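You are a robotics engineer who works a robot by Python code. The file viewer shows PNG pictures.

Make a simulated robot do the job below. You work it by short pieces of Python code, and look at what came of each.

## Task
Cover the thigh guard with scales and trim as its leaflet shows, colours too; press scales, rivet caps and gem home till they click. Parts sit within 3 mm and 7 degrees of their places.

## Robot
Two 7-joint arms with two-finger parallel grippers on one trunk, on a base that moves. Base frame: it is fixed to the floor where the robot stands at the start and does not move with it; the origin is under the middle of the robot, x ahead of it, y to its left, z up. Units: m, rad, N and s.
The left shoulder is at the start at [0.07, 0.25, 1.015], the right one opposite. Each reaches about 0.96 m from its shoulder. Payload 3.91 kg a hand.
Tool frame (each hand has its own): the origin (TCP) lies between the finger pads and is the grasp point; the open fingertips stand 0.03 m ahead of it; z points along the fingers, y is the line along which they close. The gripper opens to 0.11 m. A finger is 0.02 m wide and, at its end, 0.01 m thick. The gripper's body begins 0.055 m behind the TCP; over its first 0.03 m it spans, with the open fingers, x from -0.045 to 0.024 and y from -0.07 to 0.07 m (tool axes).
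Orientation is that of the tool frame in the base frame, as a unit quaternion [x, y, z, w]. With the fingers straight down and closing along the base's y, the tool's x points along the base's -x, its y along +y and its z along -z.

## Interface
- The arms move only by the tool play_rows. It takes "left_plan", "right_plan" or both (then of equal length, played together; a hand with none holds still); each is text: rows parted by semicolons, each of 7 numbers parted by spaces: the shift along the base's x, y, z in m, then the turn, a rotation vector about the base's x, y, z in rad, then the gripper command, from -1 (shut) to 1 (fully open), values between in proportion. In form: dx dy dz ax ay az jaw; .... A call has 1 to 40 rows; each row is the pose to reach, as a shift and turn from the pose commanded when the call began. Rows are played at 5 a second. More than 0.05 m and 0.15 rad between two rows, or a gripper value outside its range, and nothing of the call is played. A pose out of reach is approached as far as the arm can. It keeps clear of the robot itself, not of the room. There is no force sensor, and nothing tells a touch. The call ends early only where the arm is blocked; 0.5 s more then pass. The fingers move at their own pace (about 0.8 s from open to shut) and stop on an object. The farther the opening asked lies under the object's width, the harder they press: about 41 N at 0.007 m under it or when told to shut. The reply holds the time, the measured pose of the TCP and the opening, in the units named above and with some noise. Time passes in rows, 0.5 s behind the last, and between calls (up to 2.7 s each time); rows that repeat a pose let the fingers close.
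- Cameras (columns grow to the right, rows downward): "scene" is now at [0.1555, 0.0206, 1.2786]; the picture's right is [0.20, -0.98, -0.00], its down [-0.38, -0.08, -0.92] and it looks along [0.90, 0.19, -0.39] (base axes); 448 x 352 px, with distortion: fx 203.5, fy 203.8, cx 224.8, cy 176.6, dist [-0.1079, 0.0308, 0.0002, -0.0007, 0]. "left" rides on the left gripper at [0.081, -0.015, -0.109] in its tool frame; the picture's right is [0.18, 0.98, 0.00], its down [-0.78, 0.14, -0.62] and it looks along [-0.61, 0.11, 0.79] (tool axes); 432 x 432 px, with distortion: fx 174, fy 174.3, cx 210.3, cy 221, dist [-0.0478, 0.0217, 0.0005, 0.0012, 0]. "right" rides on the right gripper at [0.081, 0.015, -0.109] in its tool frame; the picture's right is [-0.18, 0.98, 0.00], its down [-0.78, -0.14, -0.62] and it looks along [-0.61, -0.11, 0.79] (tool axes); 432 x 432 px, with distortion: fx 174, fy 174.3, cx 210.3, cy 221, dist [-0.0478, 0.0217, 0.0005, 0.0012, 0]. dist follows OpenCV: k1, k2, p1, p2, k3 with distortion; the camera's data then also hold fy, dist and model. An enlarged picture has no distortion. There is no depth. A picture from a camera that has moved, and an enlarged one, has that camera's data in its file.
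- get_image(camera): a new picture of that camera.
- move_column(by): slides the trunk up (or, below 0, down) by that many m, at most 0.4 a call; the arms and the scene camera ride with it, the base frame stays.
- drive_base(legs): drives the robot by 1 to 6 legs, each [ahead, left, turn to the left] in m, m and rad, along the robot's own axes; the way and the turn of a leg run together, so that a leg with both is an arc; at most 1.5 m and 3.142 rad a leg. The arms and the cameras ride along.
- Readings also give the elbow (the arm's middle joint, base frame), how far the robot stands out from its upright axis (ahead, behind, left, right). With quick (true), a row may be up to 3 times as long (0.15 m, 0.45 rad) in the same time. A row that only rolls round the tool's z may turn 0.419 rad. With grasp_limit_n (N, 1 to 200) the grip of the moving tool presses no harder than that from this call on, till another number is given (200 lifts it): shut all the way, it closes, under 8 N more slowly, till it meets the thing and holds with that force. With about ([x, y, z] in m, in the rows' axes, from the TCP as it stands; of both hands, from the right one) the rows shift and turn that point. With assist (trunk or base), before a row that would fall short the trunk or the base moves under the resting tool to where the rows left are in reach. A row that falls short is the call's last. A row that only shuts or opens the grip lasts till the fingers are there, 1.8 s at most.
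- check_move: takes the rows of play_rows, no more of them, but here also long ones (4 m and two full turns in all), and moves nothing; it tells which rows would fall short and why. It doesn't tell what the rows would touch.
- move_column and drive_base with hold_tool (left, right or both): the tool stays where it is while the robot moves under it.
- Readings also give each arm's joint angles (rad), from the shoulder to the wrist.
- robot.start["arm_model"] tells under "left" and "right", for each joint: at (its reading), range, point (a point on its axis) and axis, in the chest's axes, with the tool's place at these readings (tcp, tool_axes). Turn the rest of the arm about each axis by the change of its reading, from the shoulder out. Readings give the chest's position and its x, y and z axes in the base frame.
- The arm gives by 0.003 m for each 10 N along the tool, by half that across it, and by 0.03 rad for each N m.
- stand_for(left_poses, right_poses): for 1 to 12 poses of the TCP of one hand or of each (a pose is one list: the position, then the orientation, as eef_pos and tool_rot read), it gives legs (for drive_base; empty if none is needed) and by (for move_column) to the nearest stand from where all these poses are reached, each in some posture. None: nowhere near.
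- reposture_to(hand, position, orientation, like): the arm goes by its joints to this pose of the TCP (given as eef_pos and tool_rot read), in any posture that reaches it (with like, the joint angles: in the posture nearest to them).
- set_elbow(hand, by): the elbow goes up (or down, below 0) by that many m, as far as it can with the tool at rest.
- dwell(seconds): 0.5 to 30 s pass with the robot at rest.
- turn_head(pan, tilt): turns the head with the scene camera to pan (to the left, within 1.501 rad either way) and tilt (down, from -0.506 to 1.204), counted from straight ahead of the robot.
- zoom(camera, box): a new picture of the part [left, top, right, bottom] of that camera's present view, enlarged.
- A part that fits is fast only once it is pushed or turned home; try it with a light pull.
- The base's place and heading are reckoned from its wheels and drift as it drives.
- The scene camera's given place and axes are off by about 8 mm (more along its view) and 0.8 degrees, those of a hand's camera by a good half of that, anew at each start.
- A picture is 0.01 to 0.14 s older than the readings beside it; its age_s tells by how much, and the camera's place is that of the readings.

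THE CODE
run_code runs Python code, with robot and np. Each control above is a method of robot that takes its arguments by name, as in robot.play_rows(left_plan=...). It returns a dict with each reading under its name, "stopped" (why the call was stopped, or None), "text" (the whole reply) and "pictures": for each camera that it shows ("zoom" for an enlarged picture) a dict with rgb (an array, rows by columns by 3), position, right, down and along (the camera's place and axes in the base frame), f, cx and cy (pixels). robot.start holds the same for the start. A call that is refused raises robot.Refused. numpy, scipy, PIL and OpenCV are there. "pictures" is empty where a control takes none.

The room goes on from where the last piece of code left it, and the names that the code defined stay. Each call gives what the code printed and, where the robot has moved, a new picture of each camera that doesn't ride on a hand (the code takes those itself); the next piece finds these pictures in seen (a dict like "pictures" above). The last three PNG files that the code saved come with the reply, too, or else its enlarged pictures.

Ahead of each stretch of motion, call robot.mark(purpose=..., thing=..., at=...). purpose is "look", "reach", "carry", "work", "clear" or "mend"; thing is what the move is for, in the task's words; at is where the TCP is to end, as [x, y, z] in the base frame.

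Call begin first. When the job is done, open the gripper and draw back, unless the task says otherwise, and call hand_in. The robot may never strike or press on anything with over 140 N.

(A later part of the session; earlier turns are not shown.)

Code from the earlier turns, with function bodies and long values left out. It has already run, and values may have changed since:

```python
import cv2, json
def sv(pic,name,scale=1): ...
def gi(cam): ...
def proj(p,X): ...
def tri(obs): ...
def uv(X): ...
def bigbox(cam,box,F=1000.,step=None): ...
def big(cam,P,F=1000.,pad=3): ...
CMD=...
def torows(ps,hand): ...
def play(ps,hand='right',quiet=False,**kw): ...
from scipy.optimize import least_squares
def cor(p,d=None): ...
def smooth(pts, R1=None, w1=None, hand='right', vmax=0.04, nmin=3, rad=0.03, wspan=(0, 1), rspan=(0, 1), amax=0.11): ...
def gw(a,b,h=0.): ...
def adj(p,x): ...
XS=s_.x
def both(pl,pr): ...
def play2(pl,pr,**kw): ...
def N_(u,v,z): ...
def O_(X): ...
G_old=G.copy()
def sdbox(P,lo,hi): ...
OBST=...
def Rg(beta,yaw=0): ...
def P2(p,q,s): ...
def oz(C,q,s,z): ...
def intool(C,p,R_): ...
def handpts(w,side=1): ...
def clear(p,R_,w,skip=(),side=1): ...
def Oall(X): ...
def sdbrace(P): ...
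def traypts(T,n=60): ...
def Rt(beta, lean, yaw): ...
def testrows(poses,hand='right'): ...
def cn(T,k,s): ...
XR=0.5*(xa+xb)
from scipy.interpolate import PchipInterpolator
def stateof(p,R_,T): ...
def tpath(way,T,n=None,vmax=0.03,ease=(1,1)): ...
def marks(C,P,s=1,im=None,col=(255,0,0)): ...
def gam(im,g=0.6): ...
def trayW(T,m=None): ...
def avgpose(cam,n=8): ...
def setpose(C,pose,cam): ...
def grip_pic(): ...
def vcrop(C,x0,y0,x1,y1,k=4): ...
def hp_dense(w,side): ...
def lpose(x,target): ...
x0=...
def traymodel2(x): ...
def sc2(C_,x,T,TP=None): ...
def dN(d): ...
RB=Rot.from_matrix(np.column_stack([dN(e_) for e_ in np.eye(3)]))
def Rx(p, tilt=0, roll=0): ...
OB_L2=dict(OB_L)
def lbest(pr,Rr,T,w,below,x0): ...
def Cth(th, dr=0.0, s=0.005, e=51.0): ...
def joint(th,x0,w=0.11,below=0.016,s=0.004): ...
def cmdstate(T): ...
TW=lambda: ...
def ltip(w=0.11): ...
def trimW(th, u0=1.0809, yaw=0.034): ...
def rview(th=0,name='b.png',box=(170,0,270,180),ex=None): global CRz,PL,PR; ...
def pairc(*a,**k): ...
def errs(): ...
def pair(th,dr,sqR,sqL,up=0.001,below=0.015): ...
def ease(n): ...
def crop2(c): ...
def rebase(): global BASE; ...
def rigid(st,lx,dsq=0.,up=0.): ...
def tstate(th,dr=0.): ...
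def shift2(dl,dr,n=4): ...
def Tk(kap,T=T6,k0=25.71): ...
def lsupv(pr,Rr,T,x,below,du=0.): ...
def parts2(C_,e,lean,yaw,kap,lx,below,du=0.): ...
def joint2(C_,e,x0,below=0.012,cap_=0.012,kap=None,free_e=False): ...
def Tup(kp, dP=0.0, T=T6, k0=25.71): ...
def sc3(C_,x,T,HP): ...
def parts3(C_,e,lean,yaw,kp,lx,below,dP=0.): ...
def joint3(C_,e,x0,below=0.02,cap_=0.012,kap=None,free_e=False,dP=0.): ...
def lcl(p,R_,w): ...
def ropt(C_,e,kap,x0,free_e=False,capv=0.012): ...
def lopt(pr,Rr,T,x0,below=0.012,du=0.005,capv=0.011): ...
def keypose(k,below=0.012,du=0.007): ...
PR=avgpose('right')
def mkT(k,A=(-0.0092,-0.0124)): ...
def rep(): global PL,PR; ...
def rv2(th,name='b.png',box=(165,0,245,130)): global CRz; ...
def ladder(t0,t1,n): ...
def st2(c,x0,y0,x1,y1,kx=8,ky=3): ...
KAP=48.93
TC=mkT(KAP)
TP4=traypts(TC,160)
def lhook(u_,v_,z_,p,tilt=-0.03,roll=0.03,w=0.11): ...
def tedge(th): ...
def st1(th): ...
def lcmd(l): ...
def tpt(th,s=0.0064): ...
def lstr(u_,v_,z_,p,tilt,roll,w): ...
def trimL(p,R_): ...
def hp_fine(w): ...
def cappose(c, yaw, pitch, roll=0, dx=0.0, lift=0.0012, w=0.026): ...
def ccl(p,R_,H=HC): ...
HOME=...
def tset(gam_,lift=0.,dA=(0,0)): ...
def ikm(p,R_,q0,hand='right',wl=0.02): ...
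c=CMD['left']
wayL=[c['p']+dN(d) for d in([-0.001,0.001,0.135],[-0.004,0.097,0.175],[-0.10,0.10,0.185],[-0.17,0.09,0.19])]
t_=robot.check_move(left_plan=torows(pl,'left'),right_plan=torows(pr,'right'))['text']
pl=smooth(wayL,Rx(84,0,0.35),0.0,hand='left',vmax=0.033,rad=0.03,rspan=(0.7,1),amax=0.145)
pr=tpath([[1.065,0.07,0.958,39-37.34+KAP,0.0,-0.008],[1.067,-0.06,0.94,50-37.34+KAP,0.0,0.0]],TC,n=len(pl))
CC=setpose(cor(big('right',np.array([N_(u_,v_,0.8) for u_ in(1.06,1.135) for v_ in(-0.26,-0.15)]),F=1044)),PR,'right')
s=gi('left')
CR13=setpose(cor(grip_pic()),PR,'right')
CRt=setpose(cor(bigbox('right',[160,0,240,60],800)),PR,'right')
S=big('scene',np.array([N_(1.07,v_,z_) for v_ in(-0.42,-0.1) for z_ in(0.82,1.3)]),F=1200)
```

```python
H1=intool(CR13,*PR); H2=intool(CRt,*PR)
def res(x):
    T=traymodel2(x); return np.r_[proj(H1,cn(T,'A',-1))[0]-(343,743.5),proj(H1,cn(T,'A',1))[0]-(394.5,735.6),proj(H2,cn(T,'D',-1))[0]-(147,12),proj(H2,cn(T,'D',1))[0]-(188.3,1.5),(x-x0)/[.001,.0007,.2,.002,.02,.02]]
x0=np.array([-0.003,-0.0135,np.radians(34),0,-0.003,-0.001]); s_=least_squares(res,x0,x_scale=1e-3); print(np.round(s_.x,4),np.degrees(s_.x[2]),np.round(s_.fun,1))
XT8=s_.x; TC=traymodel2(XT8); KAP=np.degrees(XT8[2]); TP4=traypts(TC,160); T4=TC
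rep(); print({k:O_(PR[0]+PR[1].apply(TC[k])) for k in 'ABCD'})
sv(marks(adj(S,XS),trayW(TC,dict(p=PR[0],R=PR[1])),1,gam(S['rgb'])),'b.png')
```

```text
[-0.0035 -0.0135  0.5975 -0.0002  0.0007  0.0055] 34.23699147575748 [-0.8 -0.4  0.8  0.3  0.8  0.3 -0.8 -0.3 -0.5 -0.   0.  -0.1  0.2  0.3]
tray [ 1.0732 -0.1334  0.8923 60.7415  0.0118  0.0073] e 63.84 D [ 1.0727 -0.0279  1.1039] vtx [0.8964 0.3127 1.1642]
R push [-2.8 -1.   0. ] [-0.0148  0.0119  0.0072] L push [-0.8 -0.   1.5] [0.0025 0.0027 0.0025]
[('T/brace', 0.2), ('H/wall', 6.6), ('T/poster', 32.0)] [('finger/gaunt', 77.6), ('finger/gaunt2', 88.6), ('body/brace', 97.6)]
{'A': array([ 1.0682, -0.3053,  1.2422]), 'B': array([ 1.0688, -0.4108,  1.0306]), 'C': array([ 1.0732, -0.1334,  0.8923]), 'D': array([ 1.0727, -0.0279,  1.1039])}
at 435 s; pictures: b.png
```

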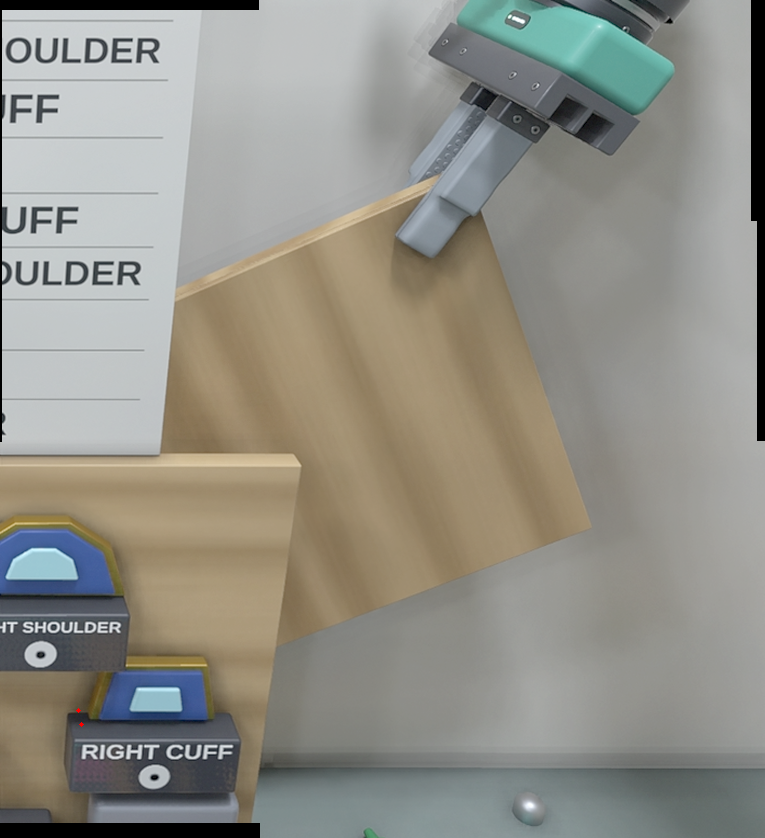

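```python
AL=cn(TC,'A',-1)
def poseA(k): R_=Rt(k[3]-37.34+KAP,np.radians(k[4]),k[5]); return N_(*k[:3])-R_.apply(AL),R_
def hinge(tau,lift=0.,uD=1.0345): g=np.radians(90-tau); return np.array([uD-0.31*np.cos(g),-0.4275,0.798+0.31*np.sin(g)+lift,127.34,tau,0])
cs=stateof(CMD['right']['p'],CMD['right']['R'],TC); k0=np.r_[O_(CMD['right']['p']+CMD['right']['R'].apply(AL)),cs[3]+37.34-KAP,np.degrees(cs[4]),cs[5]]; print(np.round(k0,3))
KK=np.array([k0,[1.059,-0.352,1.262,57.5,0.5,0],[1.056,-0.44,1.266,60,0.5,0],[1.02,-0.495,1.245,85,6,0],[0.935,-0.46,1.175,112,19,0],hinge(31,0.014),hinge(40,0.001),hinge(50),hinge(60)])
Ps=[poseA(k) for k in KK]; d=[max(np.linalg.norm(Ps[i+1][0]-Ps[i][0])/0.035,(Ps[i+1][1]*Ps[i][1].inv()).magnitude()/0.115) for i in range(len(KK)-1)]; d[0]*=1.6; d[5]*=1.4; sK=np.r_[0,np.cumsum(d)]; fA=PchipInterpolator(sK,KK); print(sK)
def trap(n,a=0.15):
    t=np.arange(1,n+1)/n; v=np.minimum(1,np.minimum((t-0.5/n)/a,(1-t+0.5/n)/a)); return np.cumsum(v)/v.sum()
n=int(sK[-1]/0.85)+1; pr=[poseA(fA(f*sK[-1]))+(0.0,) for f in trap(n)]; print(n)
OB_T=dict(OBST); OB_T['guard']=([0.745,-0.392,0.79],[0.97,-0.165,0.85])
for p,R_,w in pr[::2]+pr[-1:]:
    P=Oall(p+R_.apply(TP4)); tc=sorted([(round(float(sdbox(P,*b).min())*1e3,1),k) for k,b in OB_T.items()]+[(round(float(sdbrace(P).min())*1e3,1),'brace')])[:2]
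    print(O_(p),tc,[(k,round(v*1e3,1)) for k,v in clear(p,R_,0.012)[:1]])
print(testrows(pr))
```

```text
[ 1.06  -0.306  1.242 64.693  0.    -0.   ]
[ 0.      2.2561  4.7854  8.6689 13.2089 16.4832 18.6828 20.2005 21.7182]
26
[ 1.0659 -0.2983  1.2338] [(-6.5, 'brace'), (27.4, 'poster')] [('body/wall', 8.7)]
[ 1.0656 -0.3155  1.2456] [(3.0, 'brace'), (27.5, 'poster')] [('body/wall', 9.1)]
[ 1.0645 -0.3659  1.2549] [(2.5, 'brace'), (26.8, 'poster')] [('body/wall', 10.3)]
[ 1.0616 -0.4335  1.2565] [(25.0, 'poster'), (29.9, 'board')] [('body/wall', 13.2)]
[ 1.0473 -0.4726  1.247 ] [(22.4, 'board'), (61.8, 'wall')] [('body/wall', 29.3)]
[ 1.0244 -0.4898  1.2308] [(58.4, 'table'), (59.3, 'wall')] [('body/wall', 56.2)]
[ 0.9912 -0.4811  1.2062] [(42.6, 'table'), (60.7, 'wall')] [('body/wall', 94.9)]
[ 0.9522 -0.4641  1.1714] [(35.7, 'table'), (66.5, 'wall')] [('body/wall', 139.0)]
[ 0.9168 -0.4443  1.1192] [(28.4, 'table'), (61.5, 'guard')] [('cam/board', 136.8)]
[ 0.882  -0.4323  1.0639] [(10.9, 'table'), (48.9, 'guard')] [('cam/board', 138.9)]
[ 0.8474 -0.4323  1.0295] [(0.6, 'table'), (39.3, 'guard')] [('cam/leaflet', 127.4)]
[ 0.8026 -0.4323  0.9833] [(-0.3, 'table'), (35.5, 'guard')] [('cam/leaflet', 125.9)]
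[ 0.7826 -0.4323  0.9552] [(-0.3, 'table'), (35.5, 'guard')] [('body/table', 125.4)]
[ 0.7803 -0.4323  0.9516] [(-0.3, 'table'), (35.5, 'guard')] [('body/table', 120.9)]
every row is in reach
at 435 s; pictures: scene
```

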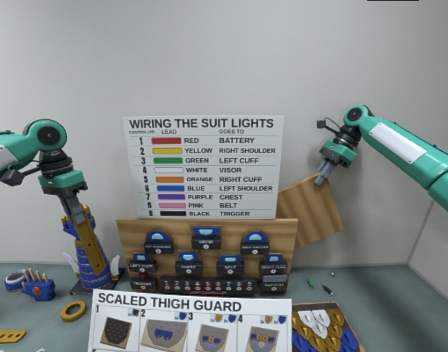

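```python
KK[1]=[1.061,-0.340,1.275,57.0,0.5,0]; KK[2]=[1.058,-0.44,1.282,59,0.5,0]; KK[3][2]=1.25
Ps=[poseA(k) for k in KK]; d=[max(np.linalg.norm(Ps[i+1][0]-Ps[i][0])/0.035,(Ps[i+1][1]*Ps[i][1].inv()).magnitude()/0.115) for i in range(len(KK)-1)]; d[0]*=1.8; d[5]*=1.5; sK=np.r_[0,np.cumsum(d)]; fA=PchipInterpolator(sK,KK)
n=31; pr=[poseA(fA(f*sK[-1]))+(0.0,) for f in trap(n,0.13)]
for p,R_,w in pr[:14:1]:
    P=Oall(p+R_.apply(TP4)); tc=sorted([(round(float(sdbox(P,*b).min())*1e3,1),k) for k,b in OB_T.items()]+[(round(float(sdbrace(P).min())*1e3,1),'brace')])[:2]
    print(O_(p),tc,[(k,round(v*1e3,1)) for k,v in clear(p,R_,0.012)[:1]])
c=CMD['left']; pL0=c['p']; pL1=N_(0.865,0.07,1.15); pl=[]
for f in trap(n,0.15):
    g=np.clip((f-0.15)/0.85,0,1); g=3*g*g-2*g**3
    pl.append((pL0+(pL1-pL0)*g+dN([0,0,0.03])*np.sin(np.pi*g),Rx(84*(1-f),0,0.35+(np.pi-0.35)*f),0.0))
OB_X={**OB_L2,'leaflet':OBST['leaflet'],'leaflet2':OBST['leaflet2']}
print(min((min((float(sdbox(np.vstack([trimL(p,R_),Oall(p+R_.apply(hp_dense(0.0125,-1)))]),*b).min()),k) for k,b in OB_X.items()),i) for i,(p,R_,w) in enumerate(pl)),max((pl[i+1][1]*pl[i][1].inv()).magnitude() for i in range(n-1)),max((pr[i+1][1]*pr[i][1].inv()).magnitude() for i in range(n-1)))
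print(robot.check_move(left_plan=torows(pl,'left'),right_plan=torows(pr,'right'))['text'])
```

```text
[ 1.066  -0.2971  1.2342] [(-6.1, 'brace'), (27.5, 'poster')] [('body/wall', 8.5)]
[ 1.0663 -0.299   1.2401] [(-2.2, 'brace'), (27.9, 'poster')] [('body/wall', 8.3)]
[ 1.0667 -0.3043  1.2493] [(5.7, 'brace'), (28.5, 'poster')] [('body/wall', 8.0)]
[ 1.0669 -0.3151  1.2598] [(14.0, 'brace'), (28.9, 'poster')] [('body/wall', 7.8)]
[ 1.067  -0.3307  1.2665] [(16.7, 'brace'), (29.1, 'poster')] [('body/wall', 7.8)]
[ 1.0667 -0.3573  1.2696] [(13.3, 'brace'), (28.9, 'poster')] [('body/wall', 8.1)]
[ 1.0658 -0.392   1.2717] [(11.5, 'brace'), (28.3, 'poster')] [('body/wall', 9.0)]
[ 1.0645 -0.4223  1.2728] [(27.2, 'poster'), (32.8, 'board')] [('body/wall', 10.3)]
[ 1.0622 -0.4406  1.2717] [(28.3, 'poster'), (31.0, 'board')] [('body/wall', 12.7)]
[ 1.0567 -0.4574  1.2666] [(27.7, 'board'), (44.5, 'poster')] [('body/wall', 18.7)]
[ 1.0487 -0.4723  1.2586] [(23.3, 'board'), (60.7, 'wall')] [('body/wall', 27.8)]
[ 1.0392 -0.4835  1.2491] [(38.3, 'board'), (60.1, 'wall')] [('body/wall', 38.9)]
[ 1.0291 -0.4894  1.2395] [(59.5, 'wall'), (62.8, 'board')] [('body/wall', 50.8)]
[ 1.0178 -0.4893  1.2297] [(57.4, 'table'), (59.5, 'wall')] [('body/wall', 64.0)]
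((0.04763664555780576, 'board'), 30) 0.11953264439585821 0.12159417794257113
every row is in reach
at 435 s; pictures: scene
```

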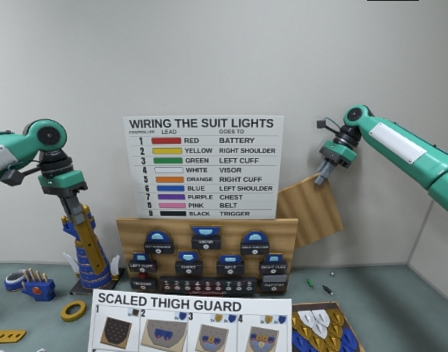

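```python
robot.mark(purpose='carry',thing='tray (back to its place)',at=list(pr[-1][0]))
robot.turn_head(pan=-0.6,tilt=0.62)
r=play2(pl,pr)
PR=avgpose('right'); PL=avgpose('left')
print({k:O_(PR[0]+PR[1].apply(cn(TC,k,-1))) for k in 'ABCD'},np.round(RB.inv().apply((CMD['right']['R']*PR[1].inv()).as_rotvec()),4))
S=adj(big('scene',np.array([N_(u_,v_,z_) for u_ in(0.68,1.08) for v_ in(-0.72,-0.35) for z_ in(0.8,1.0)]),F=800),XS)
sv(marks(S,np.array([PR[0]+PR[1].apply(cn(TC,k,1)) for k in 'ABCD']+[N_(*HOME[k],0.798) for k in 'ABCD']),1,gam(S['rgb'])),'a.png')
s=setpose(cor(gi('right')),PR,'right'); sv(marks(s,np.array([PR[0]+PR[1].apply(cn(TC,k,1)) for k in 'ACD']),2,cv2.resize(gam(s['rgb'],0.8),None,fx=2,fy=2,interpolation=cv2.INTER_CUBIC)),'b.png')
```

```text
t 443.8 stop None uvz [0.8754 0.0989 1.1486] err mm [-0.1  0.8 -1.4] rot [-0.    -0.003 -0.002] w 0.0123 elb [0.64 0.55 1.01] q [ 0.979  0.805 -0.831  1.963  2.363 -0.731 -2.519]
t 443.8 stop None uvz [ 0.8124 -0.4056  0.9533] err mm [1.4 1.6 1.7] rot [-0.002 -0.    -0.003] w 0.0118 elb [ 0.5  -0.63  1.09] q [ 0.482  1.381 -0.935  2.503 -0.016 -1.693  3.016]
[0.642, 0.29, 0.613, 0.716]
{'A': array([ 0.7661, -0.4279,  0.9547]), 'B': array([ 0.7646, -0.6644,  0.954 ]), 'C': array([ 1.0341, -0.6656,  0.8008]), 'D': array([ 1.0356, -0.4291,  0.8015])} [0.0013 0.0043 0.0039]
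at 444 s; pictures: scene, a.png, b.png
```

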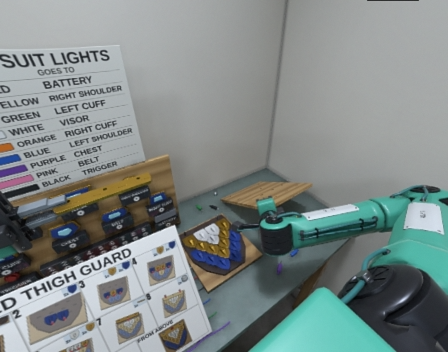

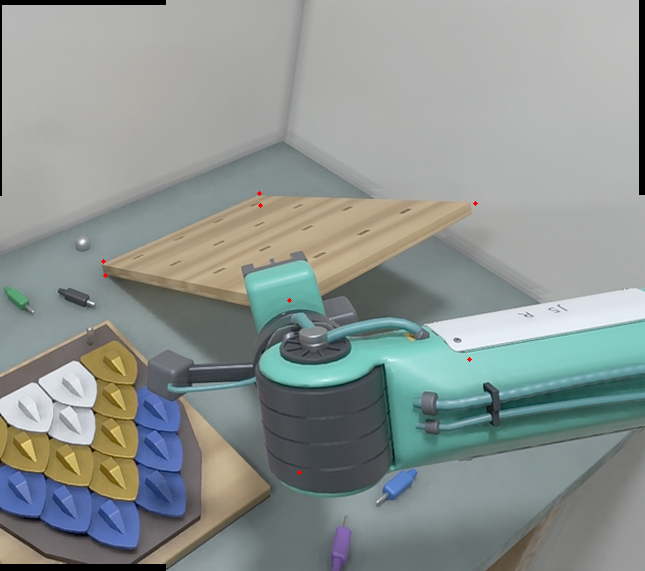

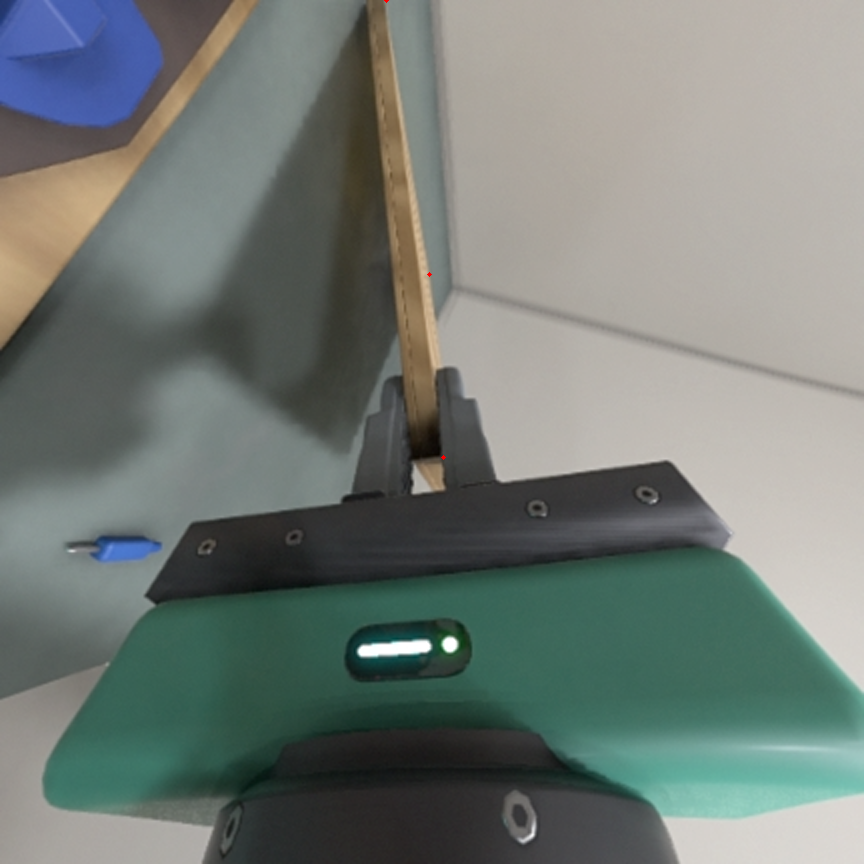

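```python
Rrel=CMD['right']['R']; offp=CMD['right']['p']-PR[0]
def lower(h,w,back=0.,up=0.,R_=None):
    R_=Rrel if R_ is None else R_
    A=N_(1.035-np.sqrt(0.31**2-h*h)-back,-0.428,0.798+h+up); return A-R_.apply([XT8[0],-w/2,XT8[1]])+offp,R_,w
def lowest(ps):
    H=handpts(ps[2],1); return {k:round(float(Oall(ps[0]-offp+ps[1].apply(v))[:,2].min()-0.798)*1e3,1) for k,v in H.items()}
for w in(0.11,0.08,0.06):
    print(w,lowest(lower(0.034,w)))
def plugcl(ps):
    P=Oall(ps[0]-offp+ps[1].apply(hp_dense(ps[2],1))); return [round(float(sdbox(P,*b).min())*1e3,1) for b in(([0.637,-0.43,0.79],[0.68,-0.38,0.813]),([0.657,-0.512,0.79],[0.677,-0.45,0.813]),OB_T['guard'],OBST['leaflet2'])]
W1=0.07; hh=0.0335
pr=[lower(0.157+(hh-0.157)*f,0.012+(W1-0.012)*min(1,g*1.4)) for f,g in zip(ease(9),np.arange(1,10)/9)]
pr+=[lower(hh,W1,b) for b in(0.006,0.02,0.038,0.052)]+[lower(hh,W1,0.06,0.012),lower(hh,W1,0.063,0.04)]
for ps in pr[7:]: print(lowest(ps),plugcl(ps))
print(testrows(pr))
```

```text
0.11 {'finger': 4.0, 'body': 42.4, 'cam': 88.2, 'neck': 82.2, 'wrist': 105.0}
0.08 {'finger': 4.0, 'body': 29.4, 'cam': 75.2, 'neck': 69.3, 'wrist': 92.0}
0.06 {'finger': 4.0, 'body': 20.8, 'cam': 66.6, 'neck': 60.6, 'wrist': 83.4}
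{'finger': 7.7, 'body': 28.8, 'cam': 74.6, 'neck': 68.7, 'wrist': 91.4} [21.8, 39.6, 25.9, 126.3]
{'finger': 3.5, 'body': 24.6, 'cam': 70.4, 'neck': 64.4, 'wrist': 87.2} [17.9, 36.9, 23.1, 126.3]
{'finger': 3.5, 'body': 24.6, 'cam': 70.4, 'neck': 64.4, 'wrist': 87.2} [14.9, 35.5, 27.2, 126.3]
{'finger': 3.5, 'body': 24.6, 'cam': 70.4, 'neck': 64.4, 'wrist': 87.2} [9.6, 26.4, 38.7, 126.3]
{'finger': 3.5, 'body': 24.6, 'cam': 70.4, 'neck': 64.4, 'wrist': 87.2} [4.9, 13.5, 46.0, 126.3]
{'finger': 3.5, 'body': 24.6, 'cam': 70.4, 'neck': 64.4, 'wrist': 87.2} [2.7, 8.7, 49.4, 126.3]
{'finger': 15.5, 'body': 36.6, 'cam': 82.4, 'neck': 76.4, 'wrist': 99.2} [7.6, 12.5, 58.5, 126.3]
{'finger': 43.5, 'body': 64.6, 'cam': 110.4, 'neck': 104.4, 'wrist': 127.2} [35.0, 34.7, 65.8, 126.3]
right hand would fall short: row 15 (row 15: joint 4, 7 at its end (1 is at the shoulder); short by 0.029 m and 0.0 rad; the last pose is in reach with the trunk moved by 0.05 m; with assist the robot looks for a place from which the rows are in reach)
at 444 s; pictures: scene
```

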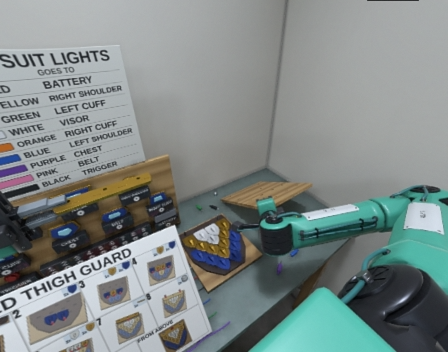

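```python
pr=pr[:9]+[lower(hh,W1,b) for b in(0.006,0.02,0.038,0.05)]
robot.mark(purpose='carry',thing='tray (back to its place)',at=list(pr[-1][0]))
r=play(pr)
PR=avgpose('right')
S=adj(big('scene',np.array([N_(u_,v_,z_) for u_ in(0.64,1.08) for v_ in(-0.72,-0.35) for z_ in(0.8,0.95)]),F=800),XS)
sv(marks(S,np.array([N_(*HOME[k],0.81) for k in 'ABCD']),1,gam(S['rgb'])),'a.png')
s=setpose(cor(gi('right')),PR,'right'); sv(marks(s,np.array([N_(*HOME[k],0.81) for k in 'ABCD']),2,cv2.resize(gam(s['rgb'],0.8),None,fx=2,fy=2,interpolation=cv2.INTER_CUBIC)),'b.png')
```

```text
t 446.9 stop None uvz [ 0.7362 -0.4086  0.8548] err mm [-0.1  1.6  1.3] rot [ 0.003 -0.002  0.002] w 0.07 elb [ 0.39 -0.61  1.01] q [-0.435  1.194 -0.387  2.482 -0.456 -1.573  3.023]
at 447 s; pictures: scene, a.png, b.png
```

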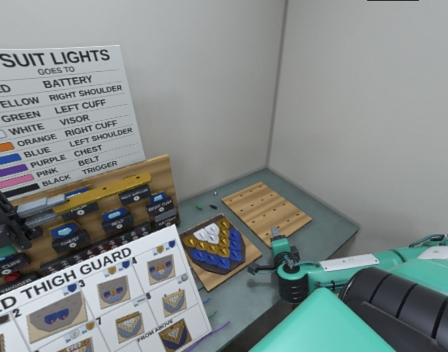

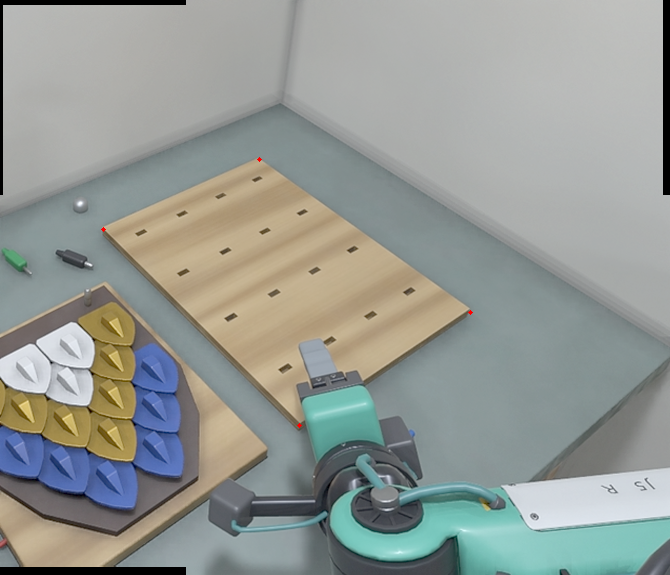

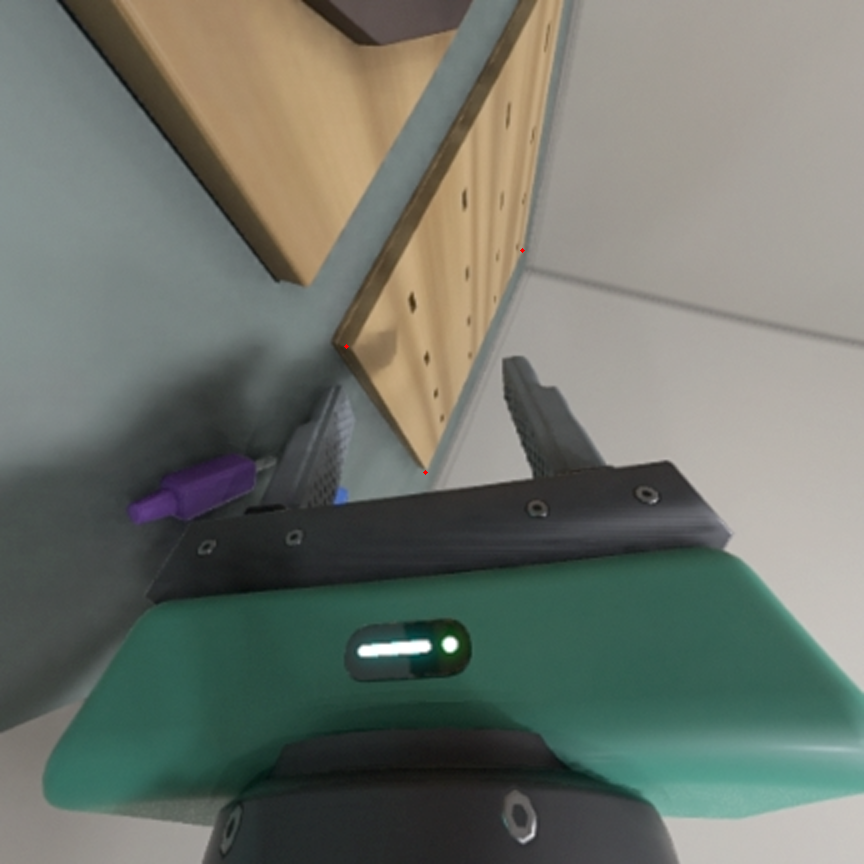

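```python
PL=avgpose('left'); RG=Rg(90)
gp=PL[0]+PL[1].apply([-0.007,0.0063,0.131]); print(O_(gp))
c=CMD['right']; pre=gp+[0,0,0.09]
pr=smooth([c['p']+dN([0.02,0,0.05]),N_(0.81,-0.36,1.06),N_(0.855,-0.22,1.25),pre],RG,0.062,vmax=0.045,rad=0.08,rspan=(0.0,0.7),amax=0.14)
print(len(pr))
for p,R_,w in pr[:8]+pr[8::3]:
    P=Oall(p+R_.apply(hp_dense(w,1))); print(O_(p),sorted([(round(float(sdbox(P,*b).min())*1e3,1),k) for k,b in {**OB_T,'tray':([0.724,-0.665,0.79],[1.035,-0.425,0.811]),'trim':([0.83,-0.13,1.14],[0.88,0.1,1.16])}.items()])[:3])
print(testrows(pr))
```

```text
[ 0.8579 -0.0595  1.1537]
23
[ 0.7069 -0.4323  0.8567] [(5.0, 'table'), (8.5, 'tray'), (48.8, 'guard')]
[ 0.7106 -0.4323  0.866 ] [(9.8, 'tray'), (14.3, 'table'), (54.2, 'guard')]
[ 0.7167 -0.4319  0.8807] [(17.2, 'tray'), (29.0, 'table'), (50.6, 'guard')]
[ 0.7253 -0.4283  0.8998] [(35.0, 'tray'), (44.4, 'guard'), (48.0, 'table')]
[ 0.7364 -0.4214  0.9222] [(40.1, 'guard'), (57.6, 'tray'), (70.6, 'table')]
[ 0.7494 -0.4116  0.9473] [(49.2, 'guard'), (84.0, 'tray'), (96.2, 'table')]
[ 0.764  -0.3994  0.9747] [(72.8, 'guard'), (108.3, 'leaflet'), (114.3, 'tray')]
[ 0.7798 -0.3857  1.0042] [(102.2, 'leaflet'), (103.2, 'guard'), (135.1, 'leaflet2')]
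[ 0.7949 -0.3696  1.0355] [(106.5, 'leaflet'), (111.9, 'trim'), (136.4, 'guard')]
[ 0.8275 -0.3057  1.1337] [(86.5, 'trim'), (160.9, 'board'), (162.0, 'leaflet')]
[ 0.8488 -0.2302  1.2226] [(95.9, 'trim'), (128.7, 'poster'), (153.1, 'board')]
[ 0.8565 -0.136   1.2467] [(56.9, 'trim'), (109.0, 'poster'), (162.4, 'leaflet')]
[ 0.8577 -0.073   1.2442] [(54.3, 'trim'), (107.8, 'poster'), (160.1, 'leaflet')]
right hand would fall short: row 3, 4, 5, 6, 7, 8, 9, 10, 11, 12, 13, 14, 15, 16, 17, 18, 19, 20, 21, 22, 23 (row 3: joint 4 at its end (1 is at the shoulder); short by 0.011 m and 0.035 rad; another posture of the arm reaches the last pose; with assist the robot looks for a place from which the rows are in reach)
at 447 s; pictures: scene
```

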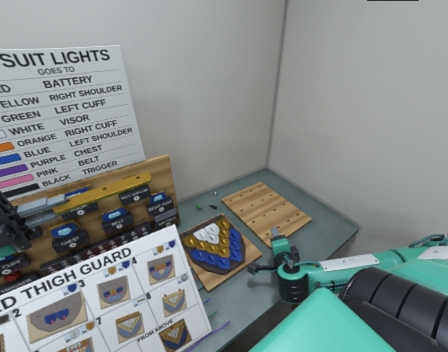

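```python
for way,rs in (([c['p']+dN([0.004,0,0.018]),c['p']+dN([0.085,0.0,0.065]),N_(0.86,-0.38,1.04),N_(0.865,-0.23,1.25),pre],(0.05,0.7)),([c['p']+dN([0.004,0,0.018]),c['p']+dN([0.10,-0.005,0.055]),N_(0.89,-0.40,1.02),N_(0.88,-0.25,1.25),pre],(0.1,0.75))):
    pr=smooth(way,RG,0.062,vmax=0.045,rad=0.06,rspan=rs,amax=0.14)
    print(len(pr))
    for p,R_,w in pr[:8]:
        P=Oall(p+R_.apply(hp_dense(w,1))); print(O_(p),sorted([(round(float(sdbox(P,*b).min())*1e3,1),k) for k,b in {**OB_T,'tray':([0.724,-0.665,0.79],[1.035,-0.425,0.811]),'trim':([0.83,-0.13,1.14],[0.88,0.1,1.16])}.items()])[:3])
    t_=testrows(pr); print(t_)
    if 'every' in t_: break
```

```text
24
[ 0.7064 -0.4323  0.8568] [(5.2, 'table'), (8.7, 'tray'), (49.2, 'guard')]
[ 0.71   -0.4323  0.8658] [(9.1, 'tray'), (14.3, 'table'), (54.7, 'guard')]
[ 0.7214 -0.4323  0.8764] [(12.1, 'tray'), (25.1, 'table'), (47.7, 'guard')]
[ 0.7388 -0.4323  0.8882] [(23.7, 'tray'), (36.7, 'table'), (37.3, 'guard')]
[ 0.7605 -0.4319  0.9016] [(31.9, 'guard'), (37.0, 'tray'), (50.0, 'table')]
[ 0.7831 -0.4282  0.9204] [(38.5, 'guard'), (55.9, 'tray'), (68.9, 'table')]
[ 0.804  -0.4203  0.9449] [(51.6, 'guard'), (80.9, 'tray'), (93.8, 'table')]
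[ 0.8222 -0.4085  0.9737] [(73.4, 'guard'), (111.9, 'tray'), (115.8, 'leaflet')]
every row is in reach
at 447 s; pictures: scene
```

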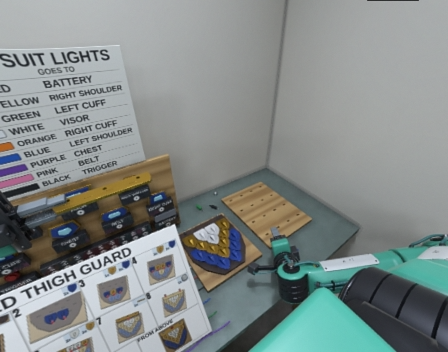

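```python
robot.mark(purpose='reach',thing='trim (take it from the left hand)',at=list(pr[-1][0]))
r=play(pr,grasp_limit_n=200)
PR=avgpose('right'); PL=avgpose('left')
print(O_(PR[0]),np.round(RB.inv().apply(CMD['right']['p']-PR[0])*1e3,1),np.round(RB.inv().apply((CMD['right']['R']*PR[1].inv()).as_rotvec()),4))
Pm=np.array([PL[0]+PL[1].apply([x,0.0063,z]) for x,z in((0.011,0.005),(0.011,0.197),(-0.011,0.197),(-0.0255,0.191),(-0.0255,0.011),(0,0.03),(0,0.101),(0,0.172))])
CT=setpose(cor(big('right',np.vstack([Pm+dN([0.02,0,0]),Pm-dN([0.02,0,0])]),F=900)),PR,'right'); sv(marks(CT,Pm,1,gam(CT['rgb'],0.9)),'a.png')
S=adj(big('scene',np.vstack([Pm+[0,0,0.1],Pm-[0,0,0.03]]),F=1200),XS); sv(marks(S,Pm,1,gam(S['rgb'])),'b.png')
```

```text
t 452.8 stop None uvz [ 0.875  -0.032   1.2437] err mm [ 1.4 -0.4  0. ] rot [-0.007  0.002 -0.005] w 0.0623 elb [ 0.74 -0.37  1.38] q [ 2.194  0.422 -1.676  1.614  2.14  -1.707  2.779]
[ 0.8606 -0.0614  1.2433] [-2.6  1.9  0.3] [0.0073 0.0008 0.0048]
at 453 s; pictures: scene, a.png, b.png
```

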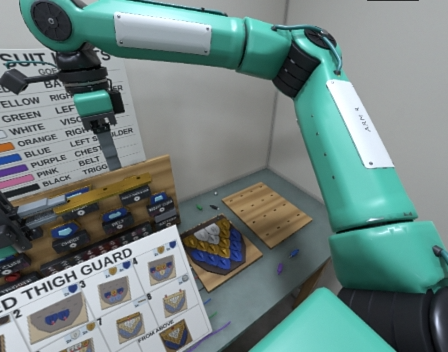

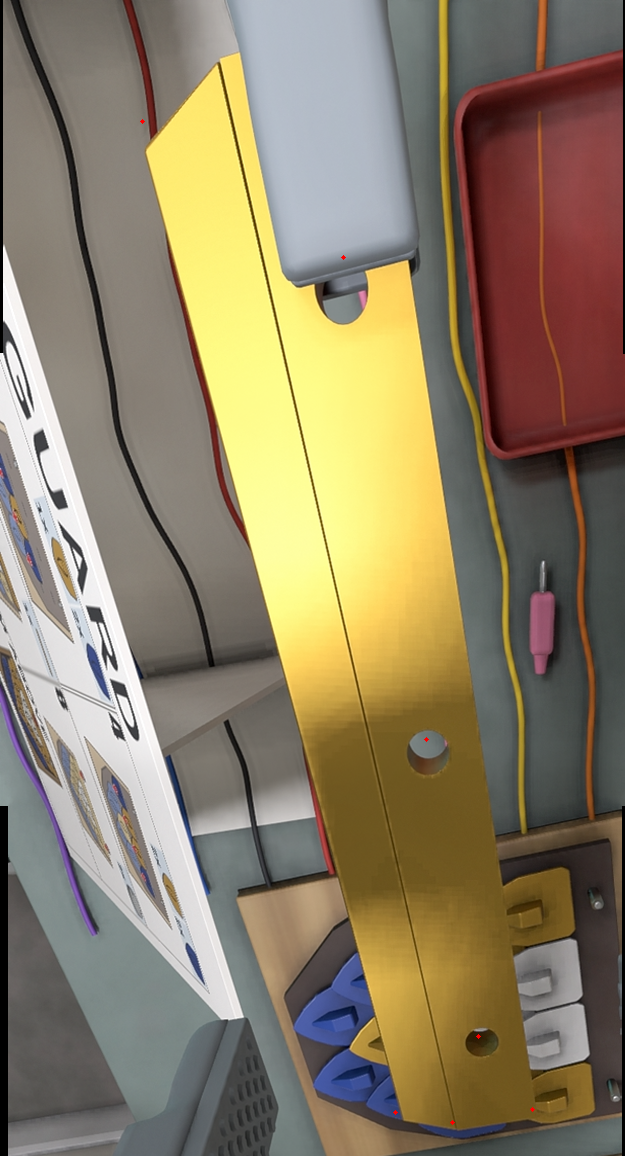

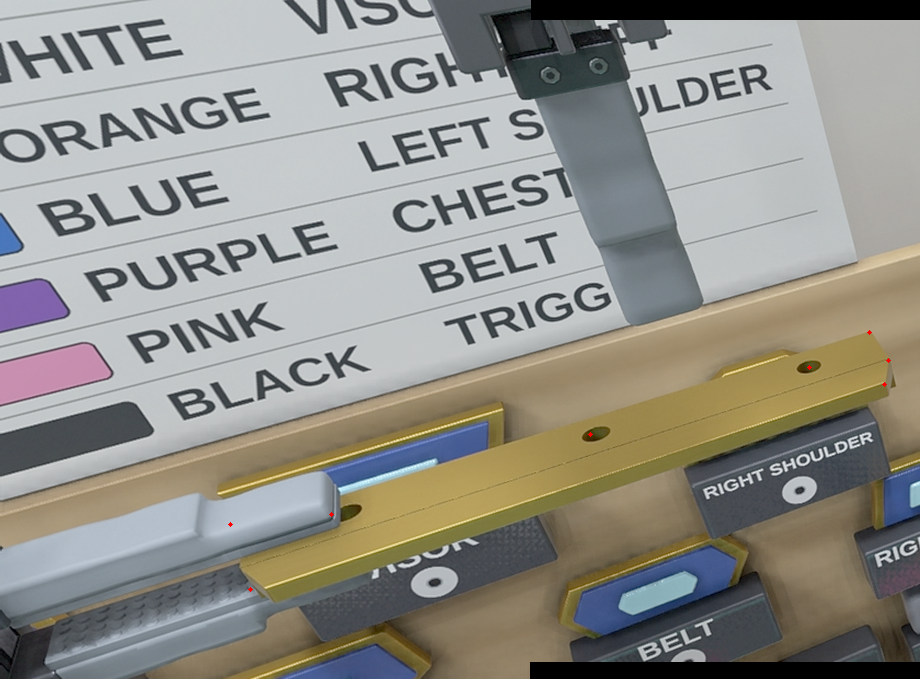

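```python
zt=(PL[0]+PL[1].apply([0,0.0062,0.1]))[2]; print(zt,[(PL[0]+PL[1].apply([0,0.0062,z]))[2] for z in(0.03,0.17)])
hs=[(343,297),(428,752),(482,1042)]; ss=[(345,513),(596,434),(809,367)]
for a,b in zip(hs,ss):
    X,e_=tri([P2(CT,a,1),P2(S,b,1)]); print(oz(CT,a,1,zt),O_(X),np.round(e_,4))
print([oz(CT,q,1,zt) for q in((147,151),(219,62),(406,1120),(456,1129),(535,1113),(409,262))])
CP=setpose(cor(big('right',np.array([N_(u_,v_,0.83) for u_ in(0.9,0.98) for v_ in(-0.39,-0.17)]),F=1044)),PR,'right')
G=G_old.copy(); G[:2]=uv(N_(*G[:3]))[:2]; G[3]+=XR[2]
sv(cv2.resize(gam(CP['rgb'],0.9),None,fx=2.5,fy=2.5,interpolation=cv2.INTER_CUBIC),'a.png')
```

```text
1.153305907640693 [np.float64(1.1534939967308515), np.float64(1.1531178185505346)]
[0.8642 0.0396 1.1533] [0.8641 0.0401 1.1532] [0.0005 0.0005]
[ 0.865  -0.0296  1.1533] [ 0.8649 -0.0292  1.1531] [0.0005 0.0005]
[ 0.8658 -0.0998  1.1533] [ 0.8657 -0.0989  1.1533] [0.0008 0.0008]
[array([0.8393, 0.0602, 1.1533]), array([0.8526, 0.0664, 1.1533]), array([ 0.842 , -0.12  ,  1.1533]), array([ 0.8548, -0.1255,  1.1533]), array([ 0.8766, -0.1243,  1.1533]), array([0.8753, 0.0416, 1.1533])]
at 453 s; pictures: a.png
```

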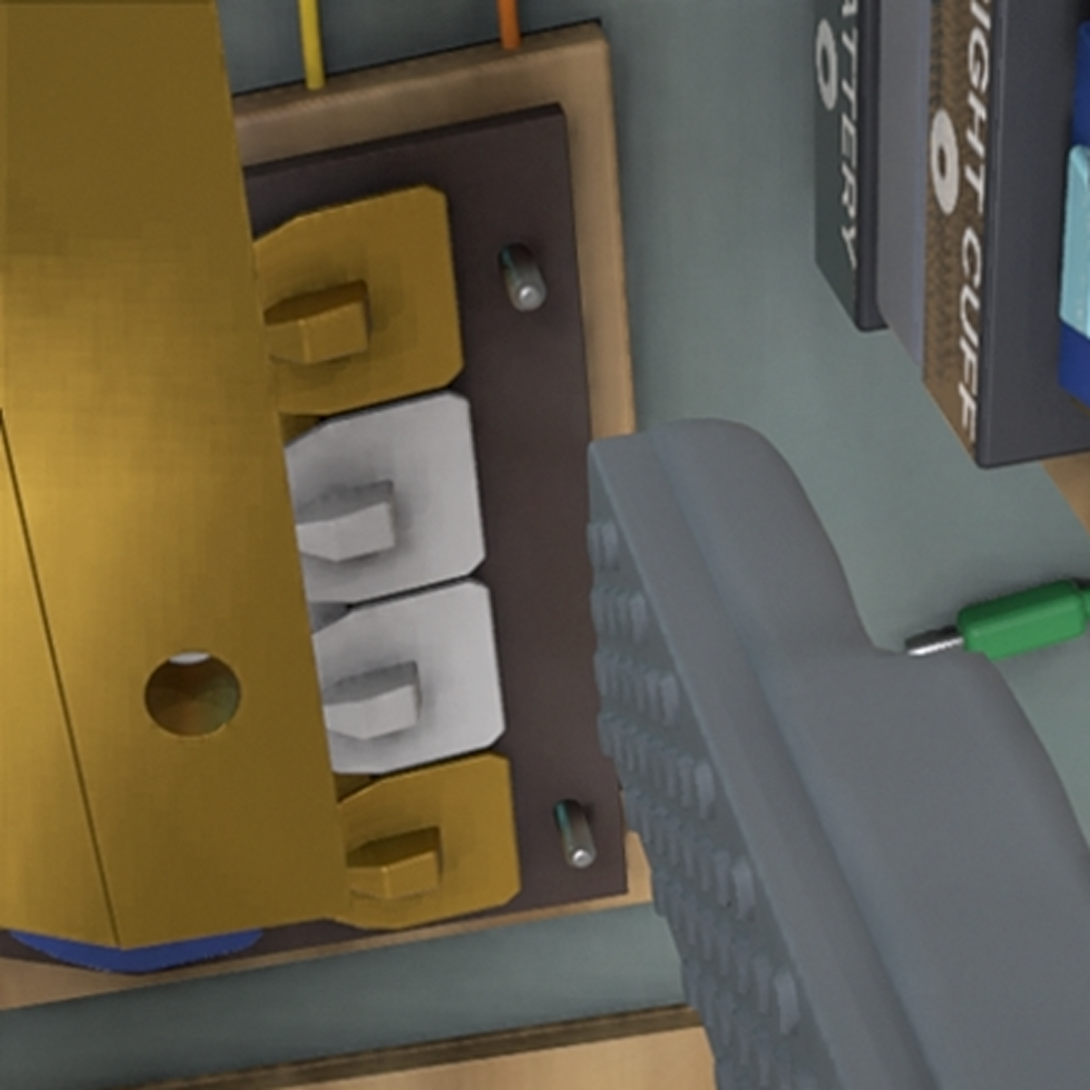

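```python
S2=adj(big('scene',np.array([N_(u_,v_,z_) for u_ in(0.9,0.98) for v_ in(-0.39,-0.17) for z_ in(0.81,0.86)]),F=1220),XS)
sv(cv2.resize(gam(S2['rgb'],0.9),None,fx=3,fy=3,interpolation=cv2.INTER_CUBIC),'b.png')
for z in(0.838,0.841,0.844,0.847): print(z,oz(CP,(528,294),2.5,z),oz(CP,(581,856),2.5,z))
print(oz(CP,(519,262),2.5,0.8214),oz(CP,(572,817),2.5,0.8214),[O_(p) for p in gw([0.1635,0.1635],[0.0725,-0.0725])])
print('scale backs',[oz(CP,q,2.5,0.8265) for q in((447,200),(464,370),(470,405),(485,560),(492,592),(503,730),(511,765),(521,895))],'guard corners',oz(CP,(566,112),2.5,0.8214),oz(CP,(627,892),2.5,0.8214))
```

```text
0.838 [ 0.9357 -0.2065  0.838 ] [ 0.9385 -0.3476  0.838 ]
0.841 [ 0.9353 -0.2052  0.841 ] [ 0.9381 -0.3455  0.841 ]
0.844 [ 0.9349 -0.2038  0.844 ] [ 0.9378 -0.3434  0.844 ]
0.847 [ 0.9346 -0.2025  0.847 ] [ 0.9374 -0.3412  0.847 ]
Traceback (most recent call last):
  File "code244", line 4, in <module>
    print(oz(CP,(519,262),2.5,0.8214),oz(CP,(572,817),2.5,0.8214),[O_(p) for p in gw([0.1635,0.1635],[0.0725,-0.0725])])
                                                                                  ~~^^^^^^^^^^^^^^^^^^^^^^^^^^^^^^^^^^
  File "code44", line 14, in gw
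    return xy(G[0],G[1],G[2])+RG().apply(np.c_[a,b,a*0+h])
                              ~~^^
TypeError: 'scipy.spatial.transform._rotation.Rotation' object is not callable
at 453 s; pictures: b.png
```

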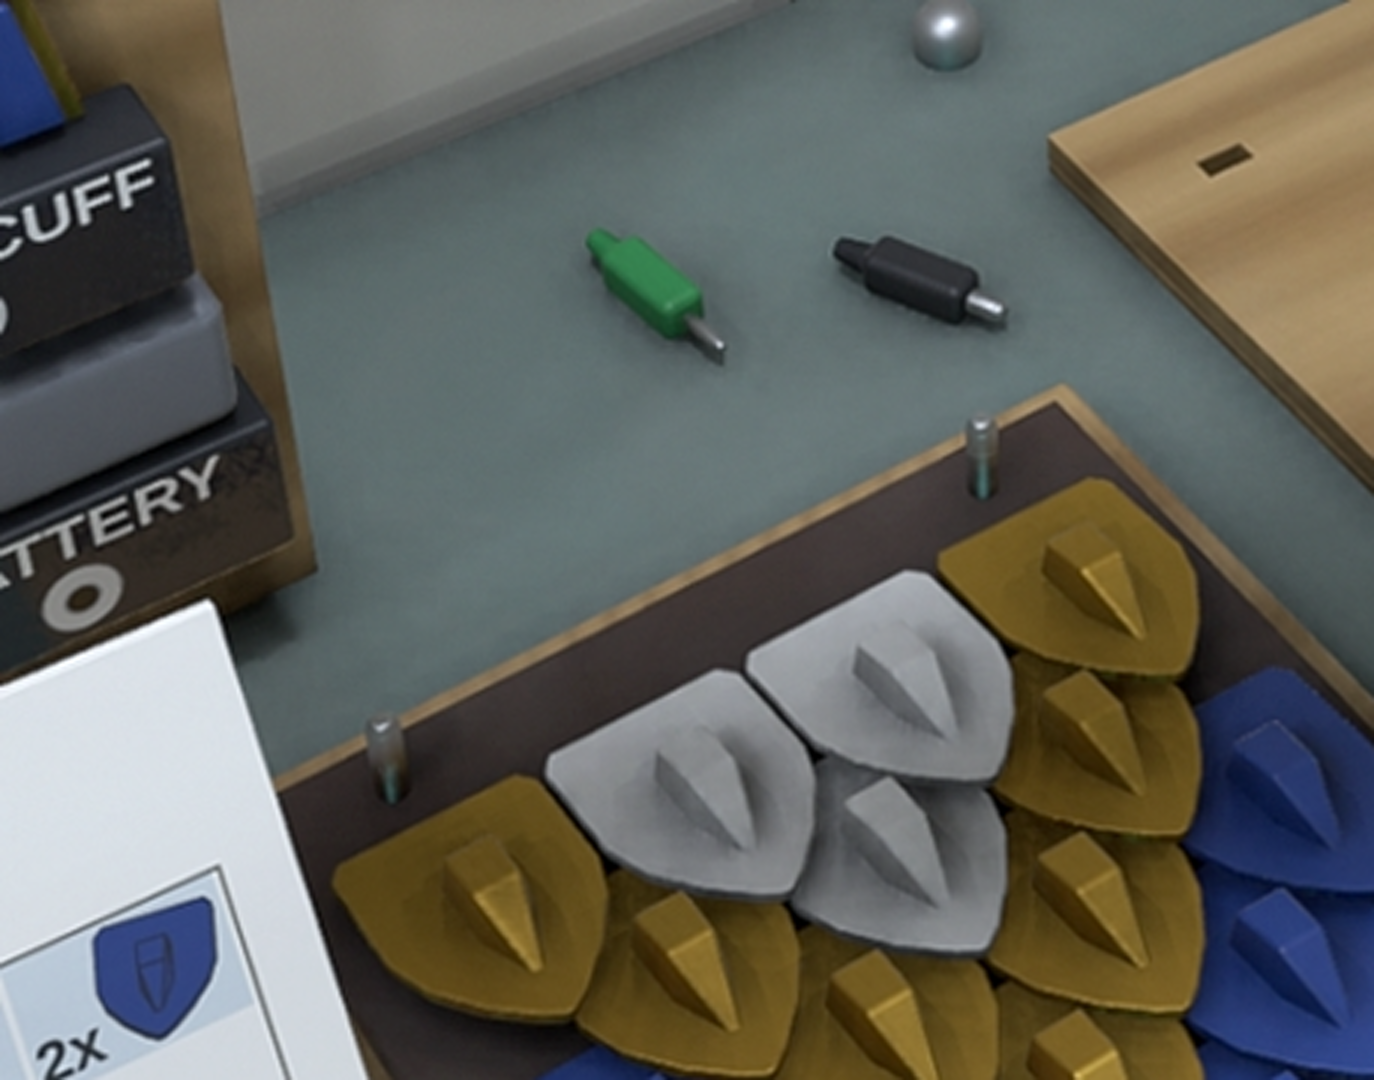

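```python
import linecache,re
src=''.join(linecache.getlines('code44')); m=re.search(r'def RG\(.*\n(?:    .*\n)*',src); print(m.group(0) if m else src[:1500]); 
if m: exec(m.group(0))
print(oz(CP,(519,262),2.5,0.8214),oz(CP,(572,817),2.5,0.8214))
print('scale backs',[oz(CP,q,2.5,0.8265) for q in((447,200),(470,405),(492,592),(521,895))],'ribs',[oz(CP,q,2.5,0.835) for q in((369,320),(395,520),(417,700),(440,865))],'guard corners',oz(CP,(566,112),2.5,0.8214),oz(CP,(627,892),2.5,0.8214))
for a,b in(((528,294),(384,722)),((581,856),(982,422))): X,e_=tri([P2(CP,a,2.5),P2(S2,b,3)]); print(O_(X),e_)
Rtg=Rg(90,0.0115); tg=N_(0.8583,-0.0296,1.1533-0.007+0.03)
offp=CMD['right']['p']-PR[0]; offR=CMD['right']['R']*PR[1].inv()
pr=smooth([tg+offp+[0,0,0.03],tg+offp],offR*Rtg,0.052,vmax=0.025,rad=0.02,rspan=(0,0.5))
robot.mark(purpose='reach',thing='trim (take it from the left hand)',at=list(tg))
r=play(pr)
PR=avgpose('right'); PL=avgpose('left'); print(O_(PR[0]),O_(tg),np.round(RB.inv().apply((PR[1]*Rtg.inv()).as_rotvec()),4))
CT=setpose(cor(bigbox('right',[130,20,330,280],700)),PR,'right'); sv(gam(CT['rgb'],1.0),'a.png')
S=adj(big('scene',np.vstack([Pm+[0,0,0.06],Pm-[0,0,0.03]]),F=1200),XS); sv(gam(S['rgb']),'b.png')
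```

```text
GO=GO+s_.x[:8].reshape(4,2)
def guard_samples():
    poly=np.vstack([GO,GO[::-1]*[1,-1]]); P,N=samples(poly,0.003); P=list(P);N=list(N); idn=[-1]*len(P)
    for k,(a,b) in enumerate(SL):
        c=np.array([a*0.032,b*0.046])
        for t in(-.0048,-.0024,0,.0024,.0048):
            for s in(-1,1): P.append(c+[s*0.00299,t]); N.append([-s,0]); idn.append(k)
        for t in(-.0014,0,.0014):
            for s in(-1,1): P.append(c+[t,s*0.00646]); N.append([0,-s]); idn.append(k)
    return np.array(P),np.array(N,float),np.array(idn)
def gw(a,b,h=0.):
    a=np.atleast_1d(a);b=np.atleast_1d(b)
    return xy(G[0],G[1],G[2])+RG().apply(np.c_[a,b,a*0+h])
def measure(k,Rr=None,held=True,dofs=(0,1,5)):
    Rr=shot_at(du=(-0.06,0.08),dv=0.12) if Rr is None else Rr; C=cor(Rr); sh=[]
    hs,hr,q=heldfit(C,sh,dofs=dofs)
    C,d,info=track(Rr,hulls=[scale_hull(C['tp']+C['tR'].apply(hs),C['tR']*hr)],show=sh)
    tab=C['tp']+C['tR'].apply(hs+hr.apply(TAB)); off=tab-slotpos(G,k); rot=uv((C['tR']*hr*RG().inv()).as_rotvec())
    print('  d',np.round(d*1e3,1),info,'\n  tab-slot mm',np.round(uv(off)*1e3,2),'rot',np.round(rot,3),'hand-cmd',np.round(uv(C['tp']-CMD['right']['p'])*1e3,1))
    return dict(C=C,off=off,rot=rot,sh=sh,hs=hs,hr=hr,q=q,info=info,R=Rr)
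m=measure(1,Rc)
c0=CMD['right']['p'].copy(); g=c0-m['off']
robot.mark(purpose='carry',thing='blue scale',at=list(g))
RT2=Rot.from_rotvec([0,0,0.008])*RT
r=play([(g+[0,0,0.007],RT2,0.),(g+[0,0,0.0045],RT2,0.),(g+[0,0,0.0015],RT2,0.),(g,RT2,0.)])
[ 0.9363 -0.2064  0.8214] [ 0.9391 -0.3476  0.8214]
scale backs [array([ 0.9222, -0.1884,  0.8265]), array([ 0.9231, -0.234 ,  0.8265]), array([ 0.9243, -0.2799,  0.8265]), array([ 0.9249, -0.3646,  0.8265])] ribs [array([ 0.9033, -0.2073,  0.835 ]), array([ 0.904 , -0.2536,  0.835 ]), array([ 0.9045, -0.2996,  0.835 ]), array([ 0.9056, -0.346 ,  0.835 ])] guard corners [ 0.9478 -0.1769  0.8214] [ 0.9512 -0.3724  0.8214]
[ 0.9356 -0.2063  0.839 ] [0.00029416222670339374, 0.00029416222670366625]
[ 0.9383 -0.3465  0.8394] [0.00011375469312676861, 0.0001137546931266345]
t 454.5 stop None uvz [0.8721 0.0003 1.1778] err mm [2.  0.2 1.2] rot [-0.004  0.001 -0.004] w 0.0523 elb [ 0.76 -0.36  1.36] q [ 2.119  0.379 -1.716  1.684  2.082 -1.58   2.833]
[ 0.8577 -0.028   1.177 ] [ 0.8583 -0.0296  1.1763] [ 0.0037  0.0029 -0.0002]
at 455 s; pictures: scene, a.png, b.png
```

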